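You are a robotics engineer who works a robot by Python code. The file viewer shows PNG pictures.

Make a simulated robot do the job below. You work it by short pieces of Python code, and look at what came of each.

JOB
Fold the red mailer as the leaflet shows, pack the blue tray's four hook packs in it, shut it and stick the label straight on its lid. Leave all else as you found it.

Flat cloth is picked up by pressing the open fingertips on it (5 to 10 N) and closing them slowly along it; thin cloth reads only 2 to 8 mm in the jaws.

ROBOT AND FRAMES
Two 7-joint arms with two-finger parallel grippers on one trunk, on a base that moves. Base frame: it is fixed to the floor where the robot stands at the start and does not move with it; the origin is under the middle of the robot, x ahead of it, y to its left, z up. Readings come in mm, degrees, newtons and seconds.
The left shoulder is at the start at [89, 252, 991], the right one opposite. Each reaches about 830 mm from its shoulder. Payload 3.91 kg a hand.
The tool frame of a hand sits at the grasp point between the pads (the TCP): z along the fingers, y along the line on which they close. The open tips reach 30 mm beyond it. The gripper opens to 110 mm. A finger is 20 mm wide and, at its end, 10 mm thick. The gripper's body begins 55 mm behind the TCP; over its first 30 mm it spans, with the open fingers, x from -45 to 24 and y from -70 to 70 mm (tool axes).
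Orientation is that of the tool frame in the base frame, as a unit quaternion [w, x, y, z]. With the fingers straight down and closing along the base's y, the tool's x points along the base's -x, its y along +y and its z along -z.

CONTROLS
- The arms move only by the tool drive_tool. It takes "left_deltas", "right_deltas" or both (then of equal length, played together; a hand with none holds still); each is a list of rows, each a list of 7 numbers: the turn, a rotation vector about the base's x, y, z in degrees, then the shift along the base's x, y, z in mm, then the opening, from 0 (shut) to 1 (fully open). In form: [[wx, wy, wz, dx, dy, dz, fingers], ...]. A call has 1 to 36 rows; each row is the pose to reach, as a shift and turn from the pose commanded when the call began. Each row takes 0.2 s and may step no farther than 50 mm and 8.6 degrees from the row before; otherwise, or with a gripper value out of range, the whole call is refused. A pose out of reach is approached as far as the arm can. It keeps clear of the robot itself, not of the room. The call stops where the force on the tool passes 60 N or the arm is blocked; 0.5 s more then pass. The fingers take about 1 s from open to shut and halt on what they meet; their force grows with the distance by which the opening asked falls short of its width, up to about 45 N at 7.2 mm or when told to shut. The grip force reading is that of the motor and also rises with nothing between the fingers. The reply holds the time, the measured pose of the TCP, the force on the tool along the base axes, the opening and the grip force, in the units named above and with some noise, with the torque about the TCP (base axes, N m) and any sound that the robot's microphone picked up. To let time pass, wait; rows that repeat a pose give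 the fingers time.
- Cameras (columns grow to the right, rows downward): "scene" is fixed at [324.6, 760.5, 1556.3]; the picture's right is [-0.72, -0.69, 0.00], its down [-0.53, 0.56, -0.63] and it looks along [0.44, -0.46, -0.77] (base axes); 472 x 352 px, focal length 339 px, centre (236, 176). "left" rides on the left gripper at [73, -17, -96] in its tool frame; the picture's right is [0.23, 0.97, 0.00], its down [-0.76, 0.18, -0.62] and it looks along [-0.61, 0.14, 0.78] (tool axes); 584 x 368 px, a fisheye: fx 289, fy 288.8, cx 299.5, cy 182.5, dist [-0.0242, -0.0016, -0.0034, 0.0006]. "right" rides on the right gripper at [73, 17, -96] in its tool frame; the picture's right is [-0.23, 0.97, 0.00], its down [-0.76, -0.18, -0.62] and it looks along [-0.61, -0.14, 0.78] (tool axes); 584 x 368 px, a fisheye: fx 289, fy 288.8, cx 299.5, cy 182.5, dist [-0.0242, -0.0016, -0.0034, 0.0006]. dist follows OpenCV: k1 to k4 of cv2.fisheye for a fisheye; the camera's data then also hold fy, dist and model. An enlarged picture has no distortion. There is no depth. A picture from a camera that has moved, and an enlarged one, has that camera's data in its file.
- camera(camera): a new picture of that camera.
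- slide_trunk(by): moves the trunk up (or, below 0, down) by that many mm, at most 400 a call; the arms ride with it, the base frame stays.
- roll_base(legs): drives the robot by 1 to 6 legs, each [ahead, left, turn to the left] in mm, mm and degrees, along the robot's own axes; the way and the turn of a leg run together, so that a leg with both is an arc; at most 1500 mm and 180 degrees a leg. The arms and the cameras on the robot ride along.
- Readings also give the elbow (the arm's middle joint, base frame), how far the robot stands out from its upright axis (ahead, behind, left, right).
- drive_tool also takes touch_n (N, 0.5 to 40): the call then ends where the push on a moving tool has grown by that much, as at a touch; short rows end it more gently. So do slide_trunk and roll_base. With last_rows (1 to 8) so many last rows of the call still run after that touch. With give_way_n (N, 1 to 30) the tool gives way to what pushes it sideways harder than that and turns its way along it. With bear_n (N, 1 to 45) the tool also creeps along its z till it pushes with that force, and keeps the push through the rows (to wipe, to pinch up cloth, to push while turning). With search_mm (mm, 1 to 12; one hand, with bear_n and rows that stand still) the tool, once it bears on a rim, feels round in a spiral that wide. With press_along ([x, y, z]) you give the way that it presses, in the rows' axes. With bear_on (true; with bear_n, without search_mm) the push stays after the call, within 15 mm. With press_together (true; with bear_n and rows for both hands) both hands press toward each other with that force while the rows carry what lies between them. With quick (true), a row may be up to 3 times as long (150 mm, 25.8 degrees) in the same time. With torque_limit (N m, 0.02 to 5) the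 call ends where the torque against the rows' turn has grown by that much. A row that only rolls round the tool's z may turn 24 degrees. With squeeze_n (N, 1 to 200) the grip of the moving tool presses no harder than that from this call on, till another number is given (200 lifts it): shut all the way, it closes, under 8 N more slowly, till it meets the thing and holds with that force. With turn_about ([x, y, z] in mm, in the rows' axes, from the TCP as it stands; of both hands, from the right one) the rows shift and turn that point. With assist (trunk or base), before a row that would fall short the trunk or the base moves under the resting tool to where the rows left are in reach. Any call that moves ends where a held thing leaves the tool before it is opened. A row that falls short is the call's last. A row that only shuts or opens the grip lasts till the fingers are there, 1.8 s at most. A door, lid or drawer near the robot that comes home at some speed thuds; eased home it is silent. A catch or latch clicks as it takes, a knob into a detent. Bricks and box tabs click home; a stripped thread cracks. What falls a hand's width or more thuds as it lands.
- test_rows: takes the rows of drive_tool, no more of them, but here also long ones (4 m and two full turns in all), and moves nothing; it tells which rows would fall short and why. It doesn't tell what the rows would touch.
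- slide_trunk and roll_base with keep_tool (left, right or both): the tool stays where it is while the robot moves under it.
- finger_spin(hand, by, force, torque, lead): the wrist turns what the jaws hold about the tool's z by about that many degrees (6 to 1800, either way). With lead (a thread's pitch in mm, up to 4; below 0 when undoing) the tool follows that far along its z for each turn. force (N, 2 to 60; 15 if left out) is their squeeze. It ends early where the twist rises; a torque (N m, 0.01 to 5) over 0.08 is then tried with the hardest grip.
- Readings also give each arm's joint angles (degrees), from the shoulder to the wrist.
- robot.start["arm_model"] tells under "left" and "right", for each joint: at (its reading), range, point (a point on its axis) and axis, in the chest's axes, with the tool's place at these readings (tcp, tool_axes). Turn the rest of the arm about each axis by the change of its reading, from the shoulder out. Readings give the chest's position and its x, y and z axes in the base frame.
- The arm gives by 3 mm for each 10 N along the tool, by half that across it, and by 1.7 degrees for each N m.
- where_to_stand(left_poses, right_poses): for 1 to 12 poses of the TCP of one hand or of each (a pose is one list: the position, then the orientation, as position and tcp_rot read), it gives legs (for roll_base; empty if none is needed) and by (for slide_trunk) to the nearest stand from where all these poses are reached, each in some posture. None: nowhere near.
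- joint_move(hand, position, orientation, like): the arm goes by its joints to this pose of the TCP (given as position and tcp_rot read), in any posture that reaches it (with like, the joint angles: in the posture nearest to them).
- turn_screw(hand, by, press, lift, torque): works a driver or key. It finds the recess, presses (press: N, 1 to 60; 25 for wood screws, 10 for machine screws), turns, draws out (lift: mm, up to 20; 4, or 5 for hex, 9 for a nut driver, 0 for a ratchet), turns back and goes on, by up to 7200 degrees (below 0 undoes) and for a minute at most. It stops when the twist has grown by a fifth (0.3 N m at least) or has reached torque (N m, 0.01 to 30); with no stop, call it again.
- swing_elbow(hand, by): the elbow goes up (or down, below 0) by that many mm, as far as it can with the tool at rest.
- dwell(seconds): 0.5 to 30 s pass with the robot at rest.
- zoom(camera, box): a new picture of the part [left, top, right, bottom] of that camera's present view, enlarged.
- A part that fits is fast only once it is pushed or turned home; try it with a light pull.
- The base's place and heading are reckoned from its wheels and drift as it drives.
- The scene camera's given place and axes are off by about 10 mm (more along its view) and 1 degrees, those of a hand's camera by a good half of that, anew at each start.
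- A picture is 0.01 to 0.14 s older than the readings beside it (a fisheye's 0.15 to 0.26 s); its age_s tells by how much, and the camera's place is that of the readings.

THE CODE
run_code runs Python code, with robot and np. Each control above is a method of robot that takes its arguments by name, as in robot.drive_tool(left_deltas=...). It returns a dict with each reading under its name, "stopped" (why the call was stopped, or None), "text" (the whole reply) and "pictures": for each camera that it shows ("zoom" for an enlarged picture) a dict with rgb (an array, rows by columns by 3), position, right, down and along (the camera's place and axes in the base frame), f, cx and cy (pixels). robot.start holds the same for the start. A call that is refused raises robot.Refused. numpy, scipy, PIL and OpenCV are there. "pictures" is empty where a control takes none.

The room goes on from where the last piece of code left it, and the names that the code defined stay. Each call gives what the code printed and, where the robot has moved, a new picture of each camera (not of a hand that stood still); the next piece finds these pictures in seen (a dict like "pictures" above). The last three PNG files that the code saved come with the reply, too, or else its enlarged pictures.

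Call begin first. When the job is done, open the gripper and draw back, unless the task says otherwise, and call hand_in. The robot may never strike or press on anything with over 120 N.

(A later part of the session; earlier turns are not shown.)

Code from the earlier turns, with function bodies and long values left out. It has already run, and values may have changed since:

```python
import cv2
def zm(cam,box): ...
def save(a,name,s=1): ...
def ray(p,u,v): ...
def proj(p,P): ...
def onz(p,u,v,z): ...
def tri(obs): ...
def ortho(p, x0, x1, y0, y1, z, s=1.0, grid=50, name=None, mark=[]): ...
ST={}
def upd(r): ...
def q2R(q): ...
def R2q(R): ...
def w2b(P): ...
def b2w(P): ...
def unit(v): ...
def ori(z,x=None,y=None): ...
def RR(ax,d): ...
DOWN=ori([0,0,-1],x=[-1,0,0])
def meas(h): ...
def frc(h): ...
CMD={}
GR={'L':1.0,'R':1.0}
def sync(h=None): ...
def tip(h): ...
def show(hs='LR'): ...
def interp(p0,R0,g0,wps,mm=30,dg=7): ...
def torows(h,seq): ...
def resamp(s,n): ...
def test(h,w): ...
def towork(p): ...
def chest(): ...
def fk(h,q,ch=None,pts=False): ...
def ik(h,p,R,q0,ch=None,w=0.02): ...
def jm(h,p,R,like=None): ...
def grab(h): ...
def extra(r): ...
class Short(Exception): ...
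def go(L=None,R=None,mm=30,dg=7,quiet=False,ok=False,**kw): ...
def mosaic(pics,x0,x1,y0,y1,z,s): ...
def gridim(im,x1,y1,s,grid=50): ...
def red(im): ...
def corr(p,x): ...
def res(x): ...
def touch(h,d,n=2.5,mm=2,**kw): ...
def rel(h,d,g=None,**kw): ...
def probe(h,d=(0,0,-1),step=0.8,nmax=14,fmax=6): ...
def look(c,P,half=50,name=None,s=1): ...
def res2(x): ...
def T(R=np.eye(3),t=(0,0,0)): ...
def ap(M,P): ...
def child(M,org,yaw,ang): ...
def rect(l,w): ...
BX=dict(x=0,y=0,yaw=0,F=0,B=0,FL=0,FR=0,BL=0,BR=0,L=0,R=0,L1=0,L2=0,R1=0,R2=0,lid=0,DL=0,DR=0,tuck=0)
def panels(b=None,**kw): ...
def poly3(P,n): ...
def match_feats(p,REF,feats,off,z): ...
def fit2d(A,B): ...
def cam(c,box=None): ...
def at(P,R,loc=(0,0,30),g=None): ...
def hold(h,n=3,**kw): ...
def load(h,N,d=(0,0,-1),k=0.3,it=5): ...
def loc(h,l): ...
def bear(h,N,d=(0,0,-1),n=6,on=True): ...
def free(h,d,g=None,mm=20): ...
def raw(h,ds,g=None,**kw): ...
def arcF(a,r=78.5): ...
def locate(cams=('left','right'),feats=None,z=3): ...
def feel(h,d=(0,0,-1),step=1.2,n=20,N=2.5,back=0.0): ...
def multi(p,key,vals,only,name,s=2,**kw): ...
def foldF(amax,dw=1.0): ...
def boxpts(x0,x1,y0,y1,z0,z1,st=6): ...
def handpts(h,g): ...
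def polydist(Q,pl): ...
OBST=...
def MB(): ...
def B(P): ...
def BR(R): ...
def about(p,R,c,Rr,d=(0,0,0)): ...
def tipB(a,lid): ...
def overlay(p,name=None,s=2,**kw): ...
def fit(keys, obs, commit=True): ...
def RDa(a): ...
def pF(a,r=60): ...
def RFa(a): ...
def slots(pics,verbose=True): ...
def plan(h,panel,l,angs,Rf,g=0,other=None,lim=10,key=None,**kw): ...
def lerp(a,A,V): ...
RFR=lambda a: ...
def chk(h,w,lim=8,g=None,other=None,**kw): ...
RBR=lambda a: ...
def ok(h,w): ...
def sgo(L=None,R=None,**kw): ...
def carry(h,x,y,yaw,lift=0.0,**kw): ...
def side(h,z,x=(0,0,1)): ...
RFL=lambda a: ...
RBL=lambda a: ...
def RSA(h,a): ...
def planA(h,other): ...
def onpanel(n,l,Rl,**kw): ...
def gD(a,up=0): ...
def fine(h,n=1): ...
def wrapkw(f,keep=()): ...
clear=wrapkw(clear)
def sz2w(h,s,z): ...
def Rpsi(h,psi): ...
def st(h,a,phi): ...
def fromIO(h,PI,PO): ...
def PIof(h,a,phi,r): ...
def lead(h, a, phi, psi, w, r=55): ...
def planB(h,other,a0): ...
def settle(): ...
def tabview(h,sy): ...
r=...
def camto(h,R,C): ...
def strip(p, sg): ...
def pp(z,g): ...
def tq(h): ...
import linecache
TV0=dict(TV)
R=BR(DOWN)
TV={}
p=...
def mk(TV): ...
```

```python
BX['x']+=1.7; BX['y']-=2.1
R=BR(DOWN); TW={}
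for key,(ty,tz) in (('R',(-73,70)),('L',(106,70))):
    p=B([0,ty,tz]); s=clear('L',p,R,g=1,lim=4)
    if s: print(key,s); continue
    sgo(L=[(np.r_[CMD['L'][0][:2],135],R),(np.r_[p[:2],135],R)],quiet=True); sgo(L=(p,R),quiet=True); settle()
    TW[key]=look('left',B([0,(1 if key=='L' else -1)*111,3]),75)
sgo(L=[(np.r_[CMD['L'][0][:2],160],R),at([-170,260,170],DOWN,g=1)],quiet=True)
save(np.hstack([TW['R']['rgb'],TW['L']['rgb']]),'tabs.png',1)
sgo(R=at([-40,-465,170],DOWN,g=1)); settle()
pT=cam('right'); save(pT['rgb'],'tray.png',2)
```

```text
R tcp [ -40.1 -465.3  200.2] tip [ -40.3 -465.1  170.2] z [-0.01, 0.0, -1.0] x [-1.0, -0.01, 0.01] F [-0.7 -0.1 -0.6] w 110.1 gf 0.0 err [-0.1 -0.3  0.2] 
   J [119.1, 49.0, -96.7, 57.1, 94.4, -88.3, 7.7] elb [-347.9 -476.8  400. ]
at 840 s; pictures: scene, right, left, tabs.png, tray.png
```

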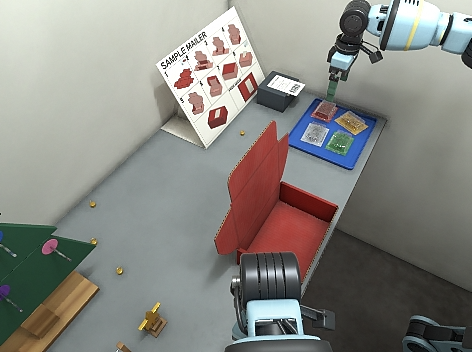

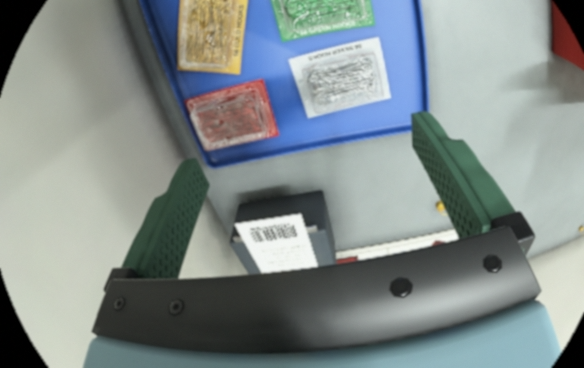

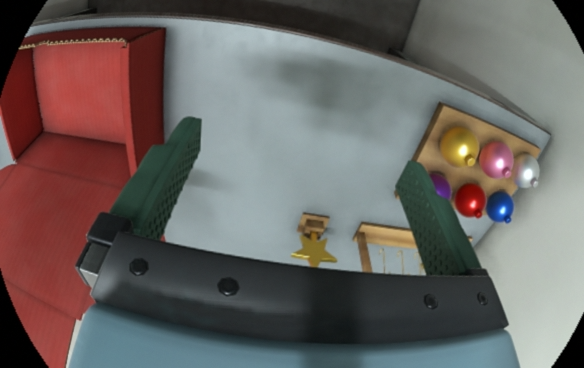

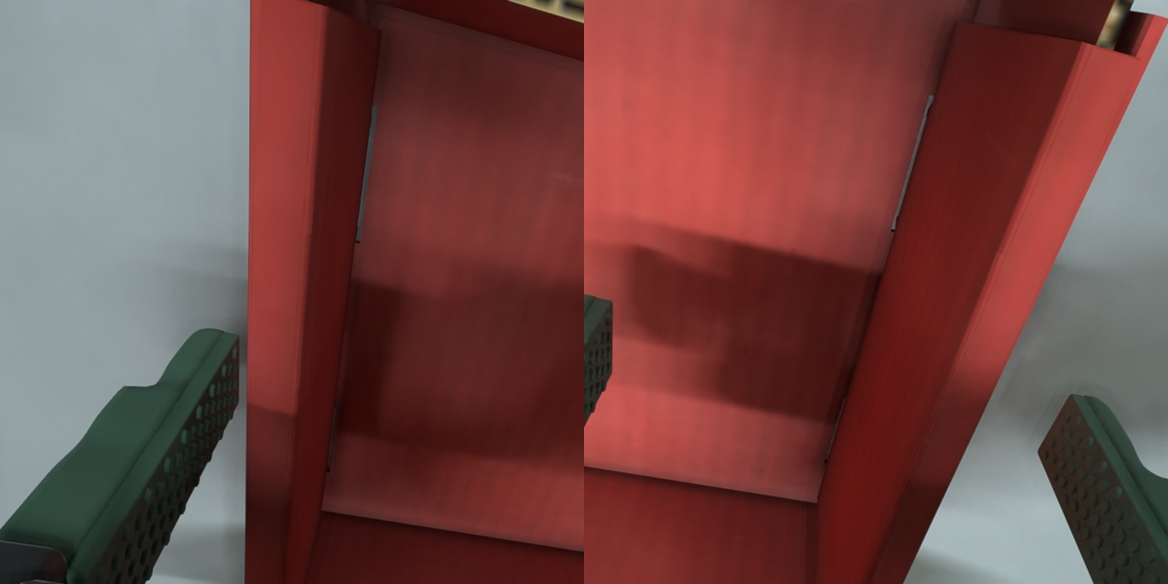

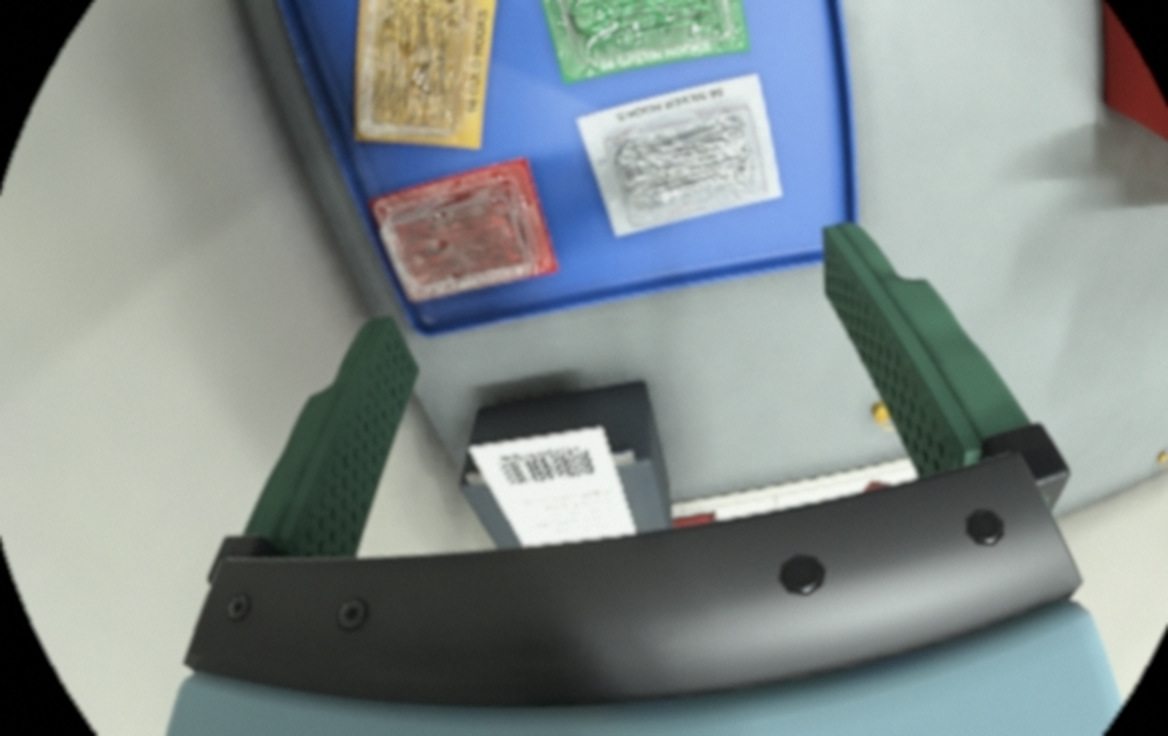

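```python
TP=[]
for P in ([-40,-465,170],[-130,-480,150],[-130,-400,150]):
    sgo(R=at(P,DOWN,g=1),quiet=True); settle()
    TP.append(cam('right'))
    z=look('right',[-45,-470,10],130); TP[-1]['zoom']=z
for i,p in enumerate(TP): ortho(p['zoom'],-200,80,-620,-320,4,3,name='t%d.png'%i)
```

```text
at 844 s; pictures: scene, right, t0.png, t1.png, t2.png
```

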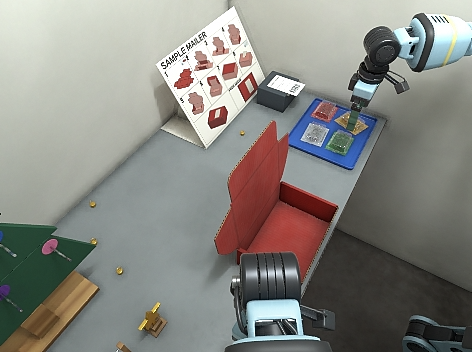

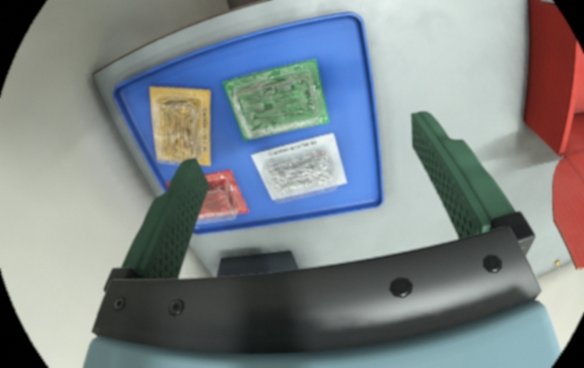

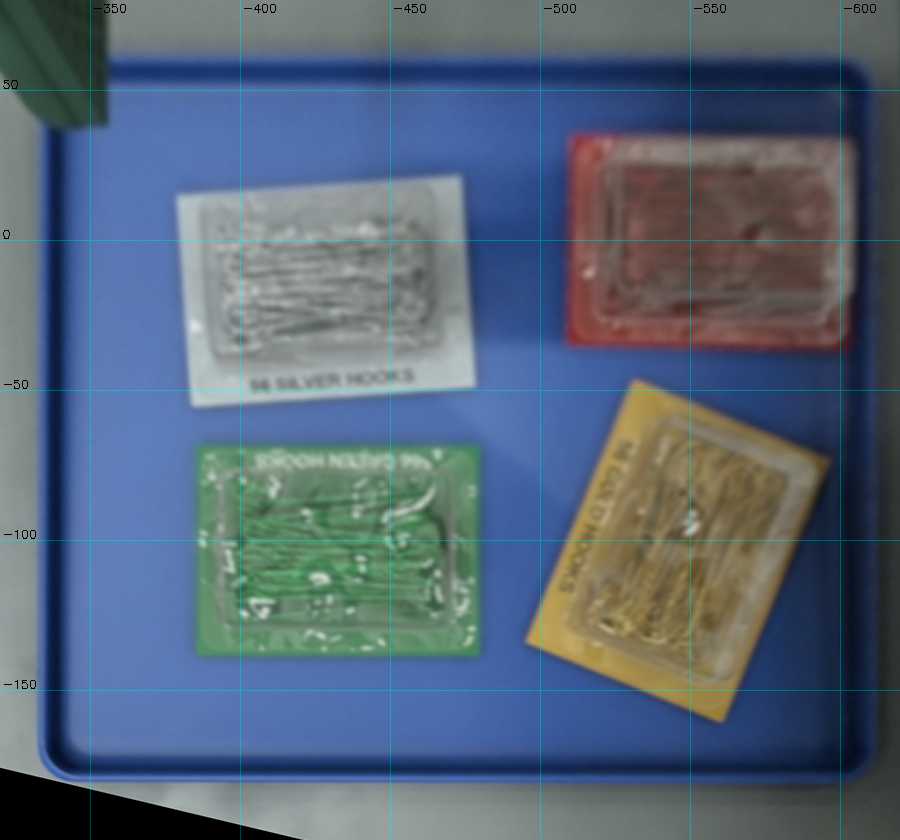

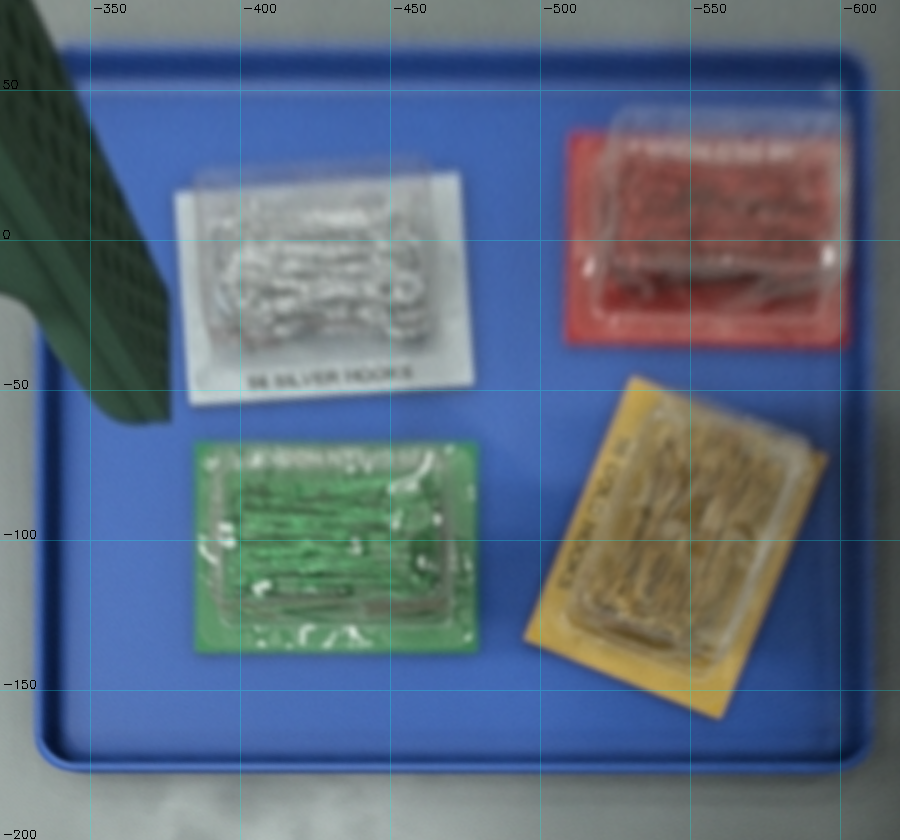

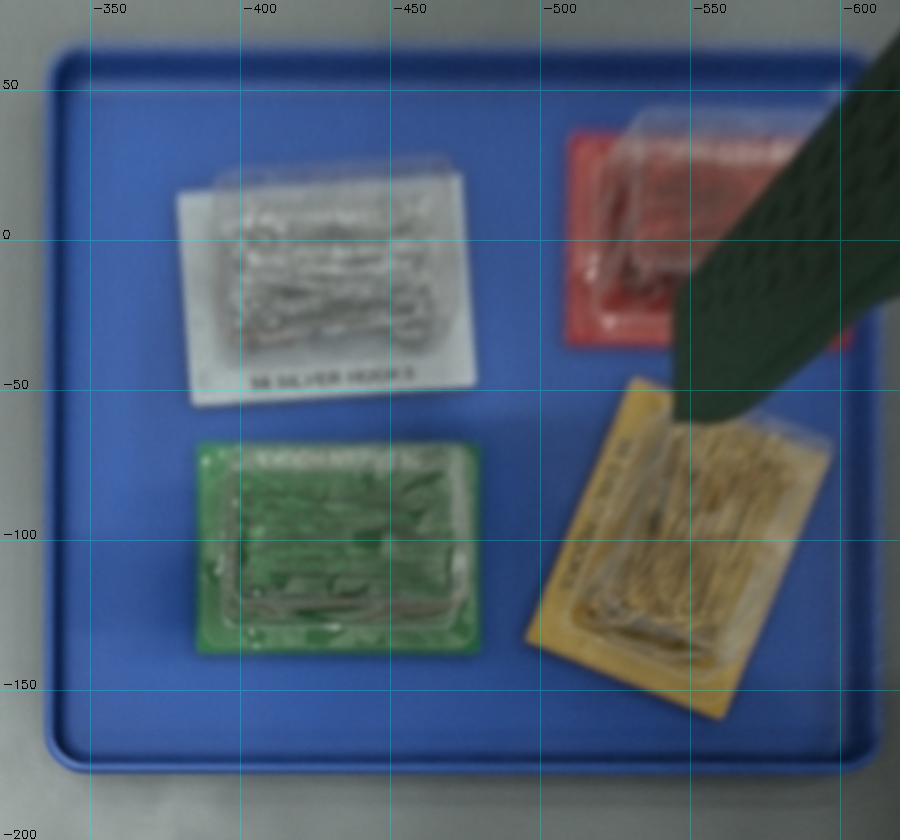

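```python
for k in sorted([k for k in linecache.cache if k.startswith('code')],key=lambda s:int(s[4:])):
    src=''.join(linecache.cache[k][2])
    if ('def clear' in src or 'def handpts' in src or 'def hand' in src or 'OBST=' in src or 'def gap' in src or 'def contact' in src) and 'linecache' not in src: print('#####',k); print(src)
ps=cam('scene'); zf=b2w([0,0,0])[2]; print('floor z',zf,[onz(ps,u,v,zf) for u,v in((340,230),(400,258),(465,288))])
```

```text
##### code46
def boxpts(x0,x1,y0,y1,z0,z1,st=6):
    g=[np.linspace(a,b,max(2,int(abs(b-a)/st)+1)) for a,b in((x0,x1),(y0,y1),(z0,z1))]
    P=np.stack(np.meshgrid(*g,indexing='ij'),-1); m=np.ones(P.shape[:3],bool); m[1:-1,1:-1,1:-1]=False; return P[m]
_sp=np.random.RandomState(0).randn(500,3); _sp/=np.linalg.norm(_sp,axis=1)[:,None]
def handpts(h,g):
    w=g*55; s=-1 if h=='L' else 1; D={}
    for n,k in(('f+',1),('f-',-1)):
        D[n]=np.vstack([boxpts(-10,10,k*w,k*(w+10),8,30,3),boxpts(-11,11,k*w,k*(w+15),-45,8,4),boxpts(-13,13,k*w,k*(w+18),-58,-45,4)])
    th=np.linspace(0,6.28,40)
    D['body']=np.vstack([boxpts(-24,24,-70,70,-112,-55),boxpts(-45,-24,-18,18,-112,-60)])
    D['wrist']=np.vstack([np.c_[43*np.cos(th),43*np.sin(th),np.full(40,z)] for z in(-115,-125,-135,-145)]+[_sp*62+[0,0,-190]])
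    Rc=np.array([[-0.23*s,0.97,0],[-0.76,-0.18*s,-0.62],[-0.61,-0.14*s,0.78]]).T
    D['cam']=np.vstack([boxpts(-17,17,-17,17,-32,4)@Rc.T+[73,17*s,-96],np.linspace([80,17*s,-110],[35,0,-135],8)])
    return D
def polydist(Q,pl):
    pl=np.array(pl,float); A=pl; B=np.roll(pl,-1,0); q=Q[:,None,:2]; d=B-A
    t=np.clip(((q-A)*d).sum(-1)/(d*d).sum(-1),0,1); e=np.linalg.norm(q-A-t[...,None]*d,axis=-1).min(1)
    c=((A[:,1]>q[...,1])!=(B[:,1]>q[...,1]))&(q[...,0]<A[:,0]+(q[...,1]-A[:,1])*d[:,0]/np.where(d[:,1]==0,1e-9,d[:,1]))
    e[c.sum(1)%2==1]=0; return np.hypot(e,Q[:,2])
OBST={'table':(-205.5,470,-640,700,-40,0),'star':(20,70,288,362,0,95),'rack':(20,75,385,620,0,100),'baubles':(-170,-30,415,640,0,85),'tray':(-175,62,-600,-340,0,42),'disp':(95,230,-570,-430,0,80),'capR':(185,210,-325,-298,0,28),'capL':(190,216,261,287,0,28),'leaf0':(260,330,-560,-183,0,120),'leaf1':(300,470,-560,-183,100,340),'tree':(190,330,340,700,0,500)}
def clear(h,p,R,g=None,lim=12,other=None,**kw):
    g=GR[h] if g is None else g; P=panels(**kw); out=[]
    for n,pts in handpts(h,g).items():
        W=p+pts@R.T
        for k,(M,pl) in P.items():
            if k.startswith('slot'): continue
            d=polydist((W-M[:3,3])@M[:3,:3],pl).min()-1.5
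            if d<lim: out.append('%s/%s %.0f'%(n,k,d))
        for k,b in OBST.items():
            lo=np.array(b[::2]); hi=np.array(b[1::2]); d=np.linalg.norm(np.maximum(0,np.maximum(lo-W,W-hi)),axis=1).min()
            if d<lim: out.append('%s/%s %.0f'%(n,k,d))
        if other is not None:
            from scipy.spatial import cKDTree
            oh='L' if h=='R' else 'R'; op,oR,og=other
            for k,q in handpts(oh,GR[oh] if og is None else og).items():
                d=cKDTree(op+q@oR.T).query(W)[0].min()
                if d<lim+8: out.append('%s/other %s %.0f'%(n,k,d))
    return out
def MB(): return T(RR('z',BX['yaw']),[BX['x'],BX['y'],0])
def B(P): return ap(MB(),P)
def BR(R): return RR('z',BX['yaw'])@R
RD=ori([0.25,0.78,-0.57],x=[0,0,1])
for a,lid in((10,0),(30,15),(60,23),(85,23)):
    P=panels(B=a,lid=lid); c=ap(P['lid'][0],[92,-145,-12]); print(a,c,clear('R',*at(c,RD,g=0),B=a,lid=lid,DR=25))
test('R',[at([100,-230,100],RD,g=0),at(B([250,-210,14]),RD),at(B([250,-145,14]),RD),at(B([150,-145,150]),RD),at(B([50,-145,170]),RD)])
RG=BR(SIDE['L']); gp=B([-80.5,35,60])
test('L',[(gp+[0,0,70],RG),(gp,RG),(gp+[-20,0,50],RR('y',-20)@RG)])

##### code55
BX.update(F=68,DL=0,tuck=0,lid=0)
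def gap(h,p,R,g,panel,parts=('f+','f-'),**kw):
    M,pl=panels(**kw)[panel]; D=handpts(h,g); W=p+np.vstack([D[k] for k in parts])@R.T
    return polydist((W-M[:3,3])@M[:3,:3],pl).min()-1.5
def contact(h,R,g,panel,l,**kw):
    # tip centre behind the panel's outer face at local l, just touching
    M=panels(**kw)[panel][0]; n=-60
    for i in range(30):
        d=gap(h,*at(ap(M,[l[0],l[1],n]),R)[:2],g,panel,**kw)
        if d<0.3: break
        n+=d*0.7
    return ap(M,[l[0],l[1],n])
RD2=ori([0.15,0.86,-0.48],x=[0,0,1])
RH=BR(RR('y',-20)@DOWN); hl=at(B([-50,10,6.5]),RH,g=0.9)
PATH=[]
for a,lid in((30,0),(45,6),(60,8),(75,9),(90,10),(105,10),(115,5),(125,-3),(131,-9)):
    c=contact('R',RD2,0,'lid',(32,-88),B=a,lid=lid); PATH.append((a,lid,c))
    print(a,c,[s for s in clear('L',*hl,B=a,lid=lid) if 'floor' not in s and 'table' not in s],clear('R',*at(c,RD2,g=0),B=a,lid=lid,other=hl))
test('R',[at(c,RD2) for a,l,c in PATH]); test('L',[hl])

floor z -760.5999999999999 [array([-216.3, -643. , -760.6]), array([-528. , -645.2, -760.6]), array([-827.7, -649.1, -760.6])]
at 844 s; pictures: none, as the robot has not moved
```

```python
OBST['tray']=(-178,60,-610,-335,0,3); OBST['wall']=(-900,500,-700,-643,-700,900)
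PK={'silver':(-16.5,-428.5,3.6),'green':(-103,-432.5,0),'red':(0.3,-556.4,-0.4),'gold':(-103,-546,-22.1)}
TL=RR('y',-15)@DOWN
def pk(n,z,g,t=TL): x,y,a=PK[n]; return at([x,y,z],RR('z',a)@t,g=g)
for P,R_,g in (([40,50,9],TL,0.78),([40,-50,9],TL,0.78),([-32,50,9],TL,0.78),([-32,-50,9],RR('z',90)@DOWN,0.54)):
    q=at(B(P),BR(R_),g=g); print(P,[s for s in clear('R',*q,lim=8) if 'floor' not in s and 'table' not in s],ok('R',[at(B([-20,-50,120]),BR(R_)),q]))
sgo(R=[pk('silver',120,0.85),pk('silver',45,0.85)]); fine('R'); settle()
z=look('right',[PK['silver'][0],PK['silver'][1],20],130,'z.png',1.5)
```

```text
[40, 50, 9] ['f+/BL 7', 'f+/L 7', 'f+/L1 1', 'f+/L2 1', 'body/L 2', 'body/L1 2', 'body/L2 2'] True
[40, -50, 9] ['f-/BR 7', 'f-/R 7', 'f-/R1 1', 'f-/R2 1', 'body/R 2', 'body/R1 2', 'body/R2 2'] True
[-32, 50, 9] ['f+/FL 4', 'f+/L 7', 'f+/L1 1', 'f+/L2 1', 'body/F 7', 'body/FL 6', 'body/L 2', 'body/L1 2', 'body/L2 2'] True
[-32, -50, 9] ['f+/F 3'] True
R tcp [ -22.9 -429.    73.7] tip [ -15.3 -428.5   44.7] z [0.25, 0.02, -0.97] x [-0.97, -0.06, -0.25] F [-0.4 -0.   0.4] w 93.6 gf 0.1 err [ 1.4 -0.  -0.3] 
   J [107.1, 52.3, -98.6, 69.3, 86.3, -59.1, 15.4] elb [-362.5 -491.6  346.1]
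at 847 s; pictures: scene, right, z.png
```

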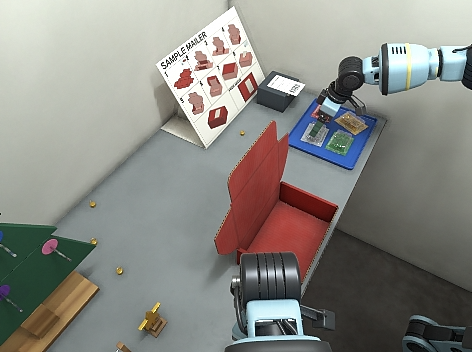

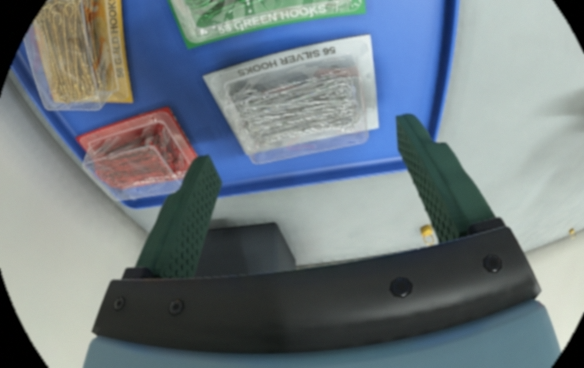

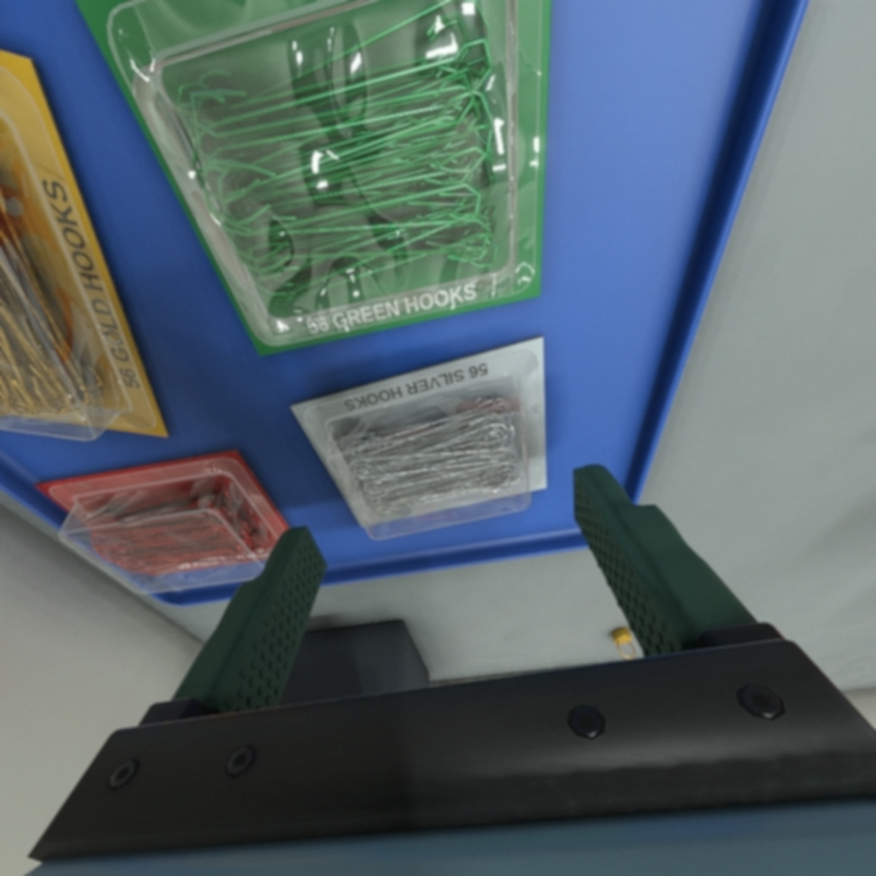

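```python
def drawpack(p,x,y,a,z0,name,s=1.5,h=22):
    im=cv2.resize(np.ascontiguousarray(p['rgb']),None,fx=s,fy=s,interpolation=cv2.INTER_CUBIC)
    M=T(RR('z',a),[x,y,z0])
    for (hx,hy,zz,c) in ((35,47.5,0,(0,255,255)),(26,39,0,(255,255,0)),(24,37,h,(255,0,255))):
        C=np.array([[hx,hy,zz],[-hx,hy,zz],[-hx,-hy,zz],[hx,-hy,zz],[hx,hy,zz]])
        for i in range(4):
            uv=(proj(p,ap(M,np.linspace(C[i],C[i+1],8)))+0.5)*s-0.5; cv2.polylines(im,[np.round(uv).astype(np.int32)],False,c,1)
    save(im,name)
z=look('right',[PK['silver'][0],PK['silver'][1],15],75); drawpack(z,*PK['silver'],4,'z.png')
r=go(R=pk('silver',12,0.85),mm=5,touch_n=4)
p,R=CMD['R']; r=go(R=[(p,R,0.0)]*8,squeeze_n=10)
r=go(R=(p+[0,0,25],R),mm=6); settle(); print(frc('R'),ST['right_width'])
```

```text
R tcp [ -24.  -429.1   41.4] tip [ -16.4 -428.7   12.4] z [0.25, 0.01, -0.97] x [-0.97, -0.06, -0.25] F [-0.2 -0.2 -0.4] w 93.6 gf 0.1 err [ 0.2 -0.1  0.4] 
   J [104.2, 50.6, -100.0, 66.5, 86.5, -55.2, 15.3] elb [-359.5 -484.1  333.4]
R tcp [ -24. -429.   41.] tip [ -16.4 -428.5   12. ] z [0.25, 0.02, -0.97] x [-0.97, -0.06, -0.25] F [ 0.9  0.2 -0.4] w 73.2 gf 11.4 err [ 0.3 -0.   0. ] 
   J [104.1, 50.6, -100.0, 66.5, 86.5, -55.1, 15.2] elb [-358.9 -484.6  334.9]
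R tcp [ -23.4 -429.3   66.6] tip [ -15.8 -428.9   37.6] z [0.26, 0.01, -0.97] x [-0.97, -0.06, -0.26] F [-0.5  0.8 -0.4] w 73.2 gf 12.0 err [ 0.8 -0.3  0.6] 
   J [106.5, 52.1, -99.0, 69.1, 86.1, -58.2, 16.1] elb [-362.2 -489.9  345.3]
[-0.1 -0.2 -0.5] 73.2
at 854 s; pictures: scene, right, z.png
```

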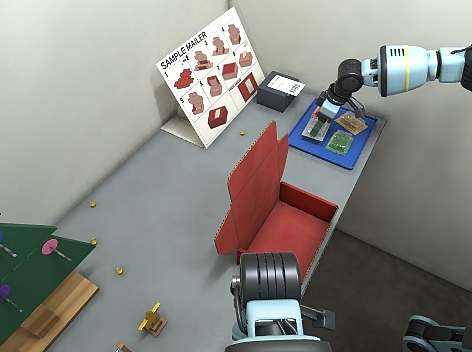

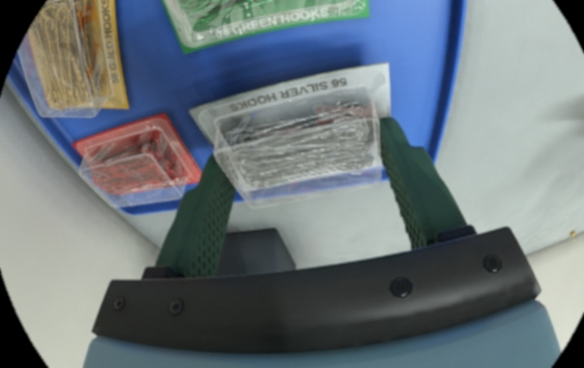

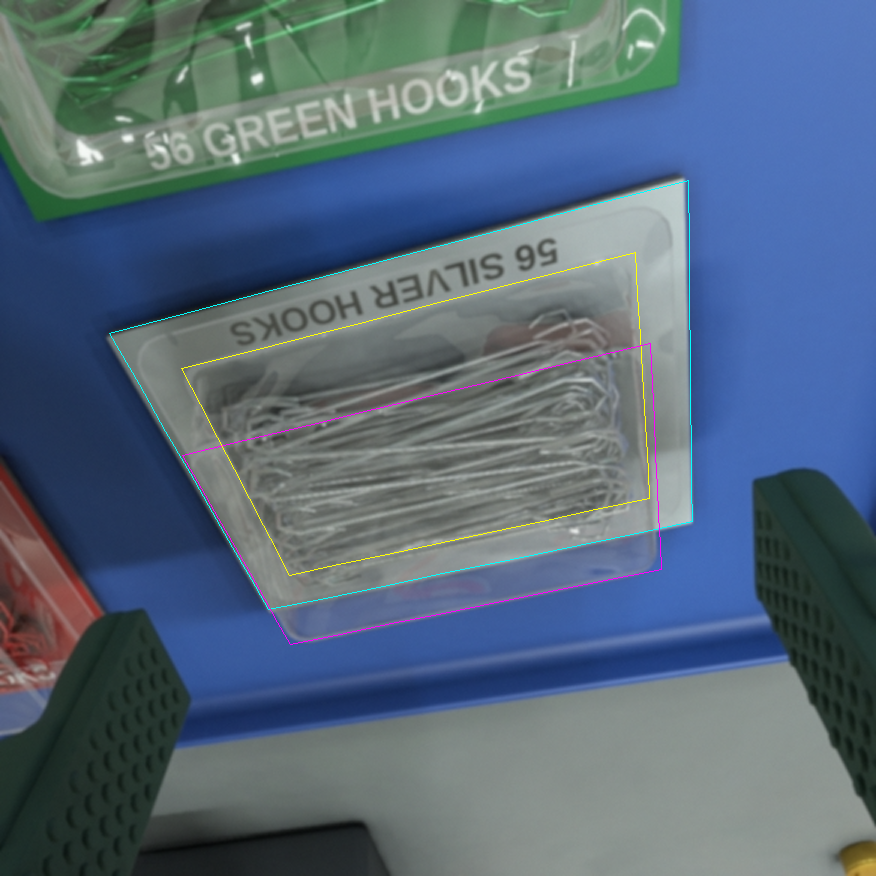

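```python
def pb(x,y,z,g=None,t=TL): return at(B([x,y,z]),BR(t),g=g)
w=[pk('silver',120,None),pb(-15,-250,125),pb(0,0,115)]
print(chk('R',w)); sgo(R=w,mm=25); settle()
p=cam('right'); overlay(p,'right_ov.png',2,only=['floor','F','B','L1','R1','L2','R2','lid'])
```

```text
0
R tcp [-118.7  -13.6  144.6] tip [-110.9  -13.6  115.6] z [0.26, 0.0, -0.97] x [-0.97, -0.01, -0.26] F [ 0.3 -0.3 -0.3] w 73.2 gf 12.1 err [-0.9  1.1  0.6] 
   J [113.5, 15.2, -97.3, 93.2, 72.4, -79.5, 80.4] elb [-259.5 -307.5  373.1]
at 860 s; pictures: scene, right, right_ov.png
```

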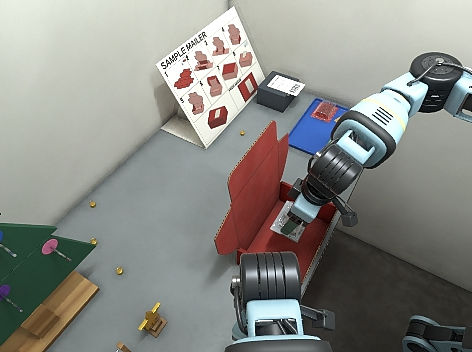

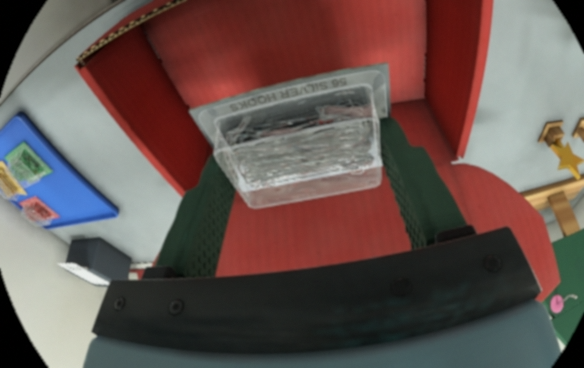

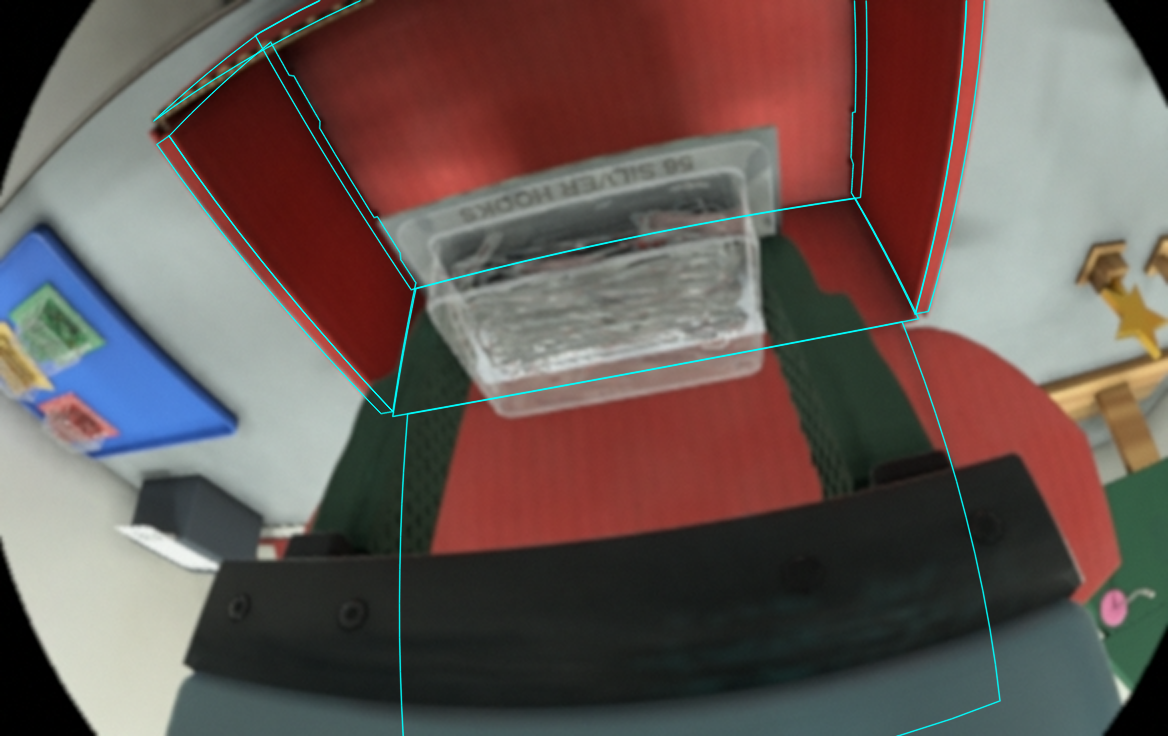

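```python
def place(x,y,zt=12,t=TL,go_=0.76):
    w=[pb(x-3*np.sign(x),y-3*np.sign(y),75,t=t),pb(x,y,zt+14,t=t)]
    print(chk('R',w,lim=3)); sgo(R=w,mm=15,quiet=True); fine('R'); print(frc('R'))
    r=go(R=pb(x,y,zt-1.0,t=t),mm=3,touch_n=2.5); print(r['stopped'])
    p,R=CMD['R']; go(R=[(p,R,go_)]*4,quiet=True); print(frc('R'),ST['right_width'])
    go(R=[(p+[0,0,25],R,go_)],mm=6,quiet=True)
    go(R=[pb(x*0.3,y*0.6,115,t=t)],mm=20); settle()
place(39,49.5)
p=cam('right'); drawpack(p,*B([39,49.5,0])[:2],BX['yaw'],4,'z.png',2)
```

```text
0
[ 0.3 -0.1 -1.2]
R tcp [-79.9  35.7  41.7] tip [-72.2  35.7  12.7] z [0.26, 0.0, -0.97] x [-0.97, -0.01, -0.26] F [-0.2 -0.5  0.1] w 73.2 gf 12.1 err [-0.8  0.6  1.7] 
   J [103.7, 1.9, -102.0, 68.5, 68.1, -69.3, 73.2] elb [-264.8 -228.8  310.7]
None
[ 0.5  0.3 -1. ] 83.3
R tcp [-106.9   14.7  145.2] tip [-99.2  14.8 116.2] z [0.26, 0.0, -0.97] x [-0.97, -0.01, -0.26] F [-1.1 -0.4  0.3] w 83.3 gf 0.1 err [-0.7 -0.4  1.2] 
   J [113.9, 9.8, -97.8, 86.3, 73.8, -78.7, 78.9] elb [-255.  -276.7  371.1]
at 868 s; pictures: scene, right, z.png
```

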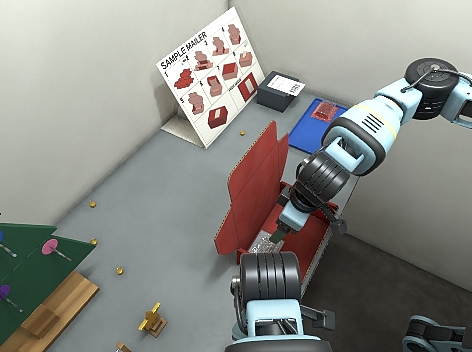

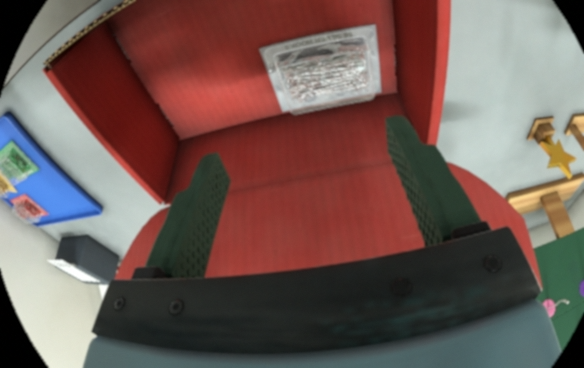

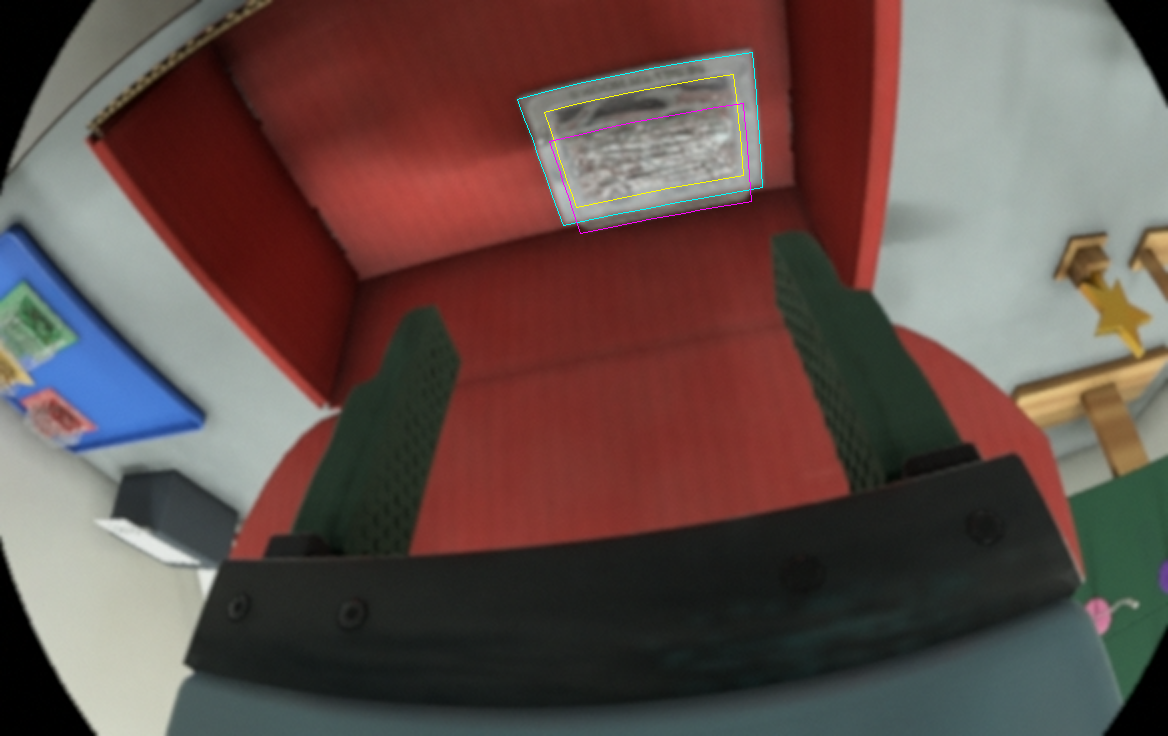

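```python
w=[pb(-15,-250,125,g=0.78),at([-10,-480,90],TL,g=0.78)]
print(chk('R',w)); sgo(R=w,mm=35)
w=[pk('red',45,0.78)]; print(chk('R',w)); sgo(R=w,mm=12); fine('R'); settle()
z=look('right',[PK['red'][0],PK['red'][1],15],90); drawpack(z,*PK['red'],4,'z.png')
```

```text
0
R tcp [ -18.5 -480.9  121.2] tip [ -10.7 -480.7   92.2] z [0.26, 0.01, -0.97] x [-0.97, -0.0, -0.26] F [-0.  -0.7 -0.5] w 85.5 gf 0.1 err [-0.7 -0.9  2.2] 
   J [111.3, 54.7, -97.2, 64.0, 90.1, -63.9, 10.0] elb [-370.6 -502.4  366.4]
0
R tcp [  -5.7 -556.4   77. ] tip [   2.1 -556.3   48. ] z [0.26, 0.01, -0.97] x [-0.97, -0.0, -0.26] F [-0.1 -0.4  0.1] w 85.5 gf 0.0 err [ 1.7 -0.1  3. ] 
   J [102.9, 46.7, -92.6, 35.4, 98.5, -61.3, -13.0] elb [-341.9 -470.9  332.6]
at 875 s; pictures: scene, right, z.png
```

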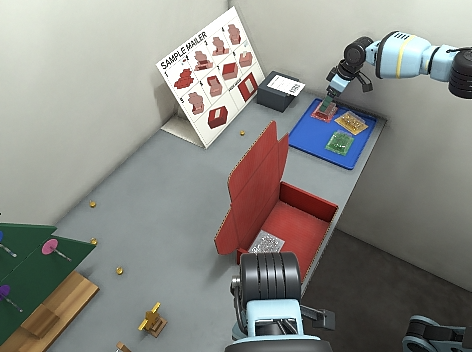

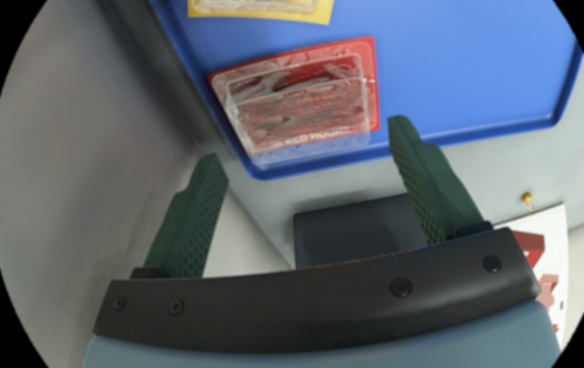

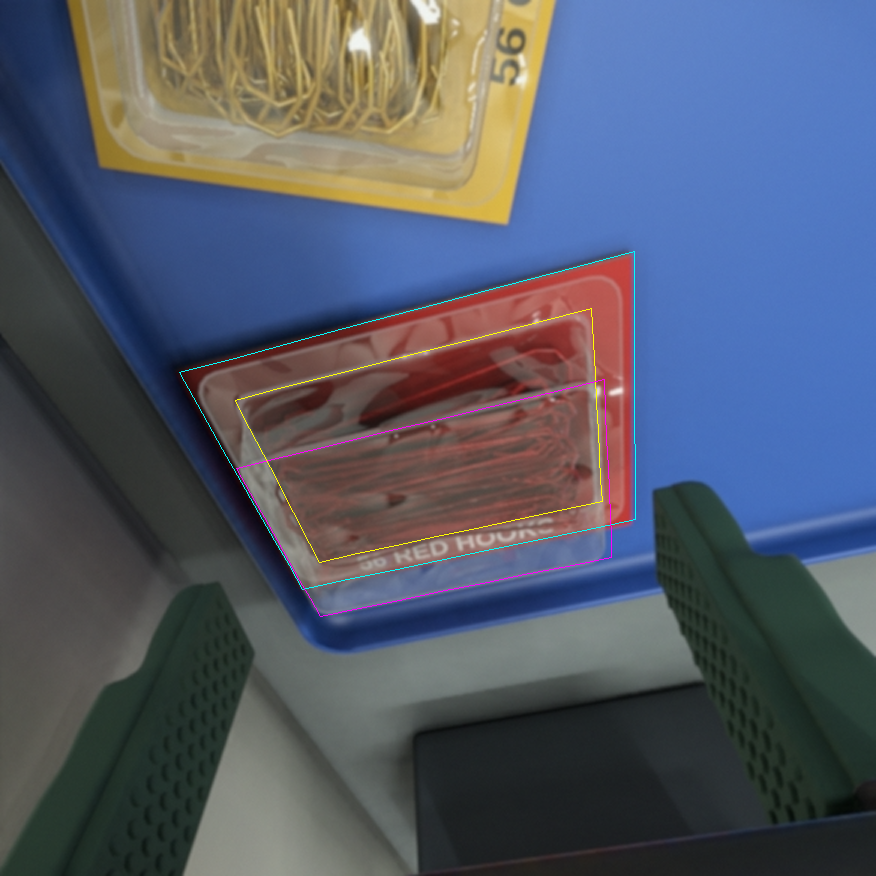

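```python
r=go(R=pk('red',24,0.78),mm=5,touch_n=3); fine('R'); show('R')
r=go(R=pk('red',14,0.78),mm=3,touch_n=3); print(r['stopped'])
ztip=tip('R')[2]; xt=tip('R')[0]
p,R=CMD['R']; r=go(R=[(p,R,0.0)]*8,squeeze_n=10)
r=go(R=(p+[0,3,30],R),mm=6); settle(); print(frc('R'),ST['right_width'],ztip,xt)
```

```text
R tcp [  -9.3 -556.8   52.2] tip [  -1.7 -557.    23.2] z [0.26, -0.0, -0.97] x [-0.97, 0.01, -0.26] F [0.1 0.6 0.5] w 85.5 gf 0.1 err [-1.8 -0.5 -0.8] 
   J [100.1, 44.9, -91.8, 32.3, 98.5, -59.5, -13.5] elb [-337.8 -462.8  316.7]
R tcp [  -7.6 -556.    52.5] tip [   0.1 -556.2   23.5] z [0.26, -0.01, -0.97] x [-0.97, 0.01, -0.26] F [-0.5  0.7 -0.8] w 85.5 gf 0.1 err [-0.1  0.4 -0.5] 
   J [100.2, 44.6, -91.8, 32.2, 98.2, -59.3, -13.9] elb [-339.3 -459.1  318. ]
R tcp [  -7.8 -556.    43.7] tip [  -0.1 -556.3   14.7] z [0.26, -0.01, -0.97] x [-0.97, 0.01, -0.26] F [-0.1  0.2  2.3] w 85.5 gf 0.0 err [-0.3  0.3  0.7] 
   J [99.1, 43.3, -91.1, 29.6, 98.7, -58.8, -15.3] elb [-334.9 -453.9  312.4]
None
R tcp [  -6.1 -555.5   44.1] tip [   1.8 -555.7   15.2] z [0.26, -0.01, -0.96] x [-0.97, 0.0, -0.26] F [-0.8  0.9  3.9] w 73.2 gf 10.6 err [1.4 0.9 1.1] 
   J [99.0, 43.5, -91.0, 30.2, 98.5, -58.5, -15.0] elb [-338.1 -457.   312.7]
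R tcp [  -7.7 -552.    72.4] tip [   0.1 -552.2   43.4] z [0.26, -0.01, -0.97] x [-0.97, 0.0, -0.26] F [-0.3  0.3  0.5] w 73.7 gf 10.7 err [-0.2  1.4 -0.6] 
   J [102.1, 47.2, -91.4, 37.6, 95.8, -60.9, -10.4] elb [-343.  -469.3  329.1]
[ 0.2 -1.   0.1] 73.7 14.718092358361716 -0.0610719008064482
at 883 s; pictures: scene, right
```

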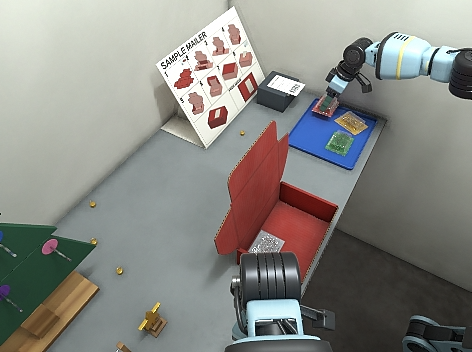

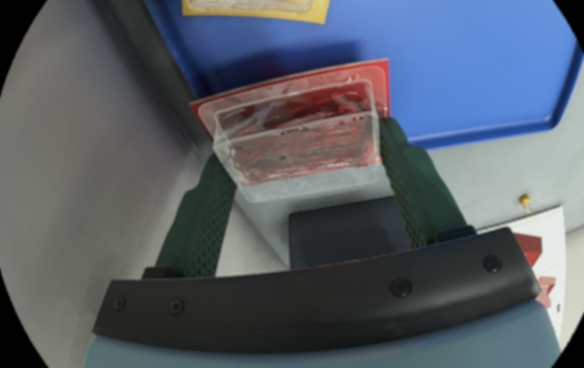

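```python
w=[at([-15,-500,115],TL),pb(-15,-250,128),pb(0,-30,118)]
print(chk('R',w)); sgo(R=w,mm=25)
place(40,-49.5,zt=14)
p=cam('right'); drawpack(p,*B([39,-49.5,0])[:2],BX['yaw'],4,'z.png',2)
```

```text
0
R tcp [-116.3  -44.6  147.3] tip [-108.6  -44.6  118.3] z [0.26, -0.0, -0.97] x [-0.97, -0.0, -0.26] F [-1.7 -0.7 -0.6] w 73.7 gf 10.5 err [1.3 0.  0.3] 
   J [114.8, 20.1, -98.1, 96.6, 73.3, -78.8, 79.2] elb [-263.6 -331.9  375.7]
0
[ 0.5  0.5 -0.1]
  >> ["stopped in row 5 (right hand): the force on the tool changed by as much as was asked; the commanded pose now lies on the row's line, as far along as the tool got"]
R tcp [-78.  -62.3  42.7] tip [-70.2 -62.4  13.7] z [0.26, -0.0, -0.97] x [-0.97, -0.01, -0.26] F [-1.  -0.1  0.4] w 73.7 gf 10.6 err [0. 0. 0.] 
   J [105.3, 17.7, -103.1, 82.4, 67.0, -67.6, 71.7] elb [-265.2 -320.3  324.6]
stopped in row 5 (right hand): the force on the tool changed by as much as was asked; the commanded pose now lies on the row's line, as far along as the tool got
[ 0.5 -0.2  0.1] 83.5
R tcp [-106.2  -44.   145.3] tip [-98.5 -44.  116.3] z [0.26, 0.0, -0.97] x [-0.97, -0.0, -0.26] F [0.3 0.  0. ] w 83.5 gf 0.1 err [-0.6  0.2  1.3] 
   J [113.5, 19.5, -97.6, 93.8, 72.7, -78.2, 77.2] elb [-263.  -329.9  373.1]
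at 897 s; pictures: scene, right, z.png
```

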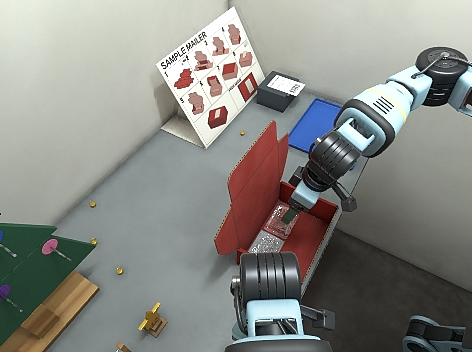

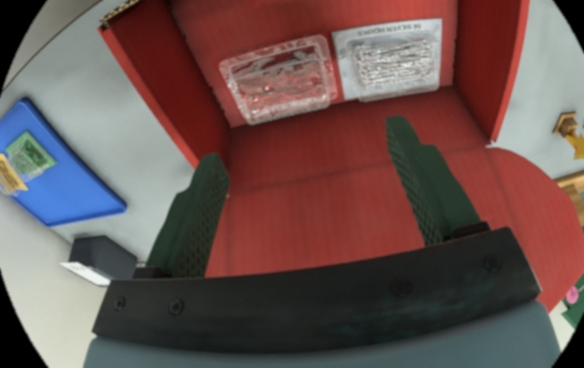

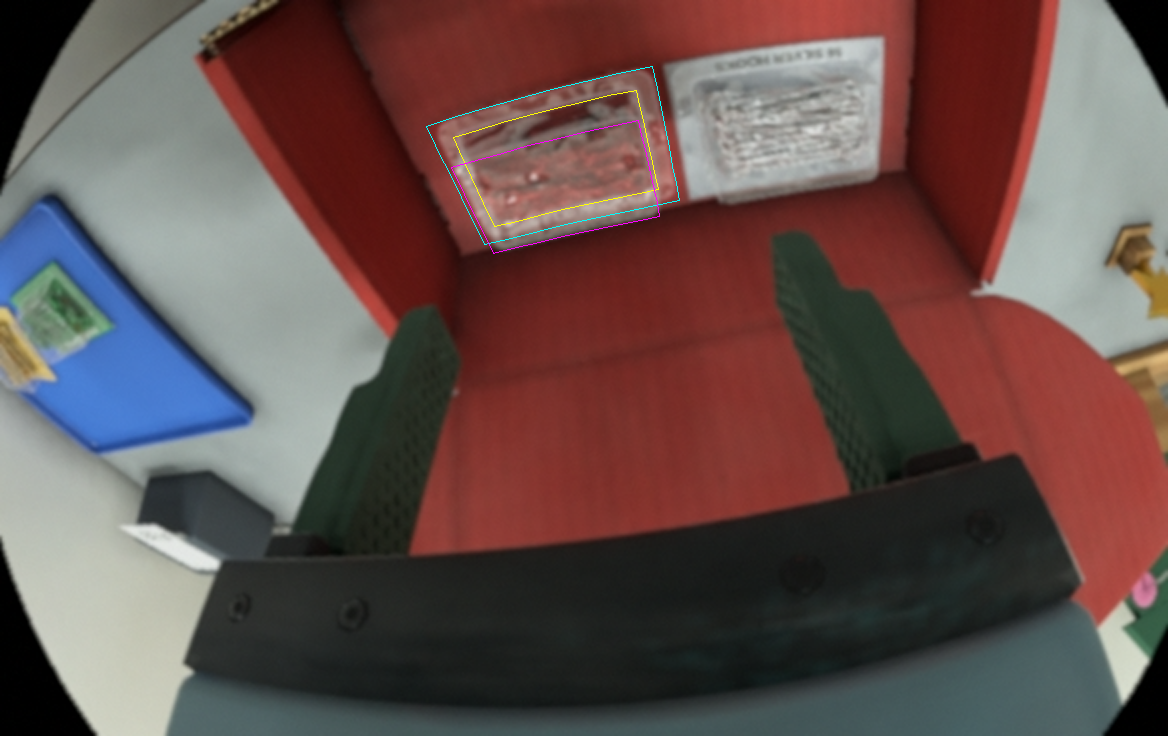

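```python
T0=DOWN
print([s for s in clear('R',*pb(-33,49.5,12,g=0.76,t=T0),lim=8) if 'floor' not in s and 'table' not in s])
w=[pb(-15,-250,125,g=0.8,t=T0),pk('green',100,0.8,T0),pk('green',45,0.8,T0)]
print(chk('R',w)); sgo(R=w,mm=35); fine('R'); settle()
z=look('right',[PK['green'][0],PK['green'][1],15],90); drawpack(z,*PK['green'],4,'z.png')
```

```text
['f+/L1 6', 'f+/L2 5']
0
R tcp [-102.4 -431.6   75.2] tip [-102.4 -431.6   45.2] z [0.0, 0.0, -1.0] x [-1.0, 0.01, -0.0] F [-0.2  0.   0.2] w 87.6 gf 0.1 err [0.6 0.9 0.2] 
   J [106.4, 58.0, -98.0, 78.9, 88.2, -73.5, 22.1] elb [-386.9 -512.   352.6]
at 901 s; pictures: scene, right, z.png
```

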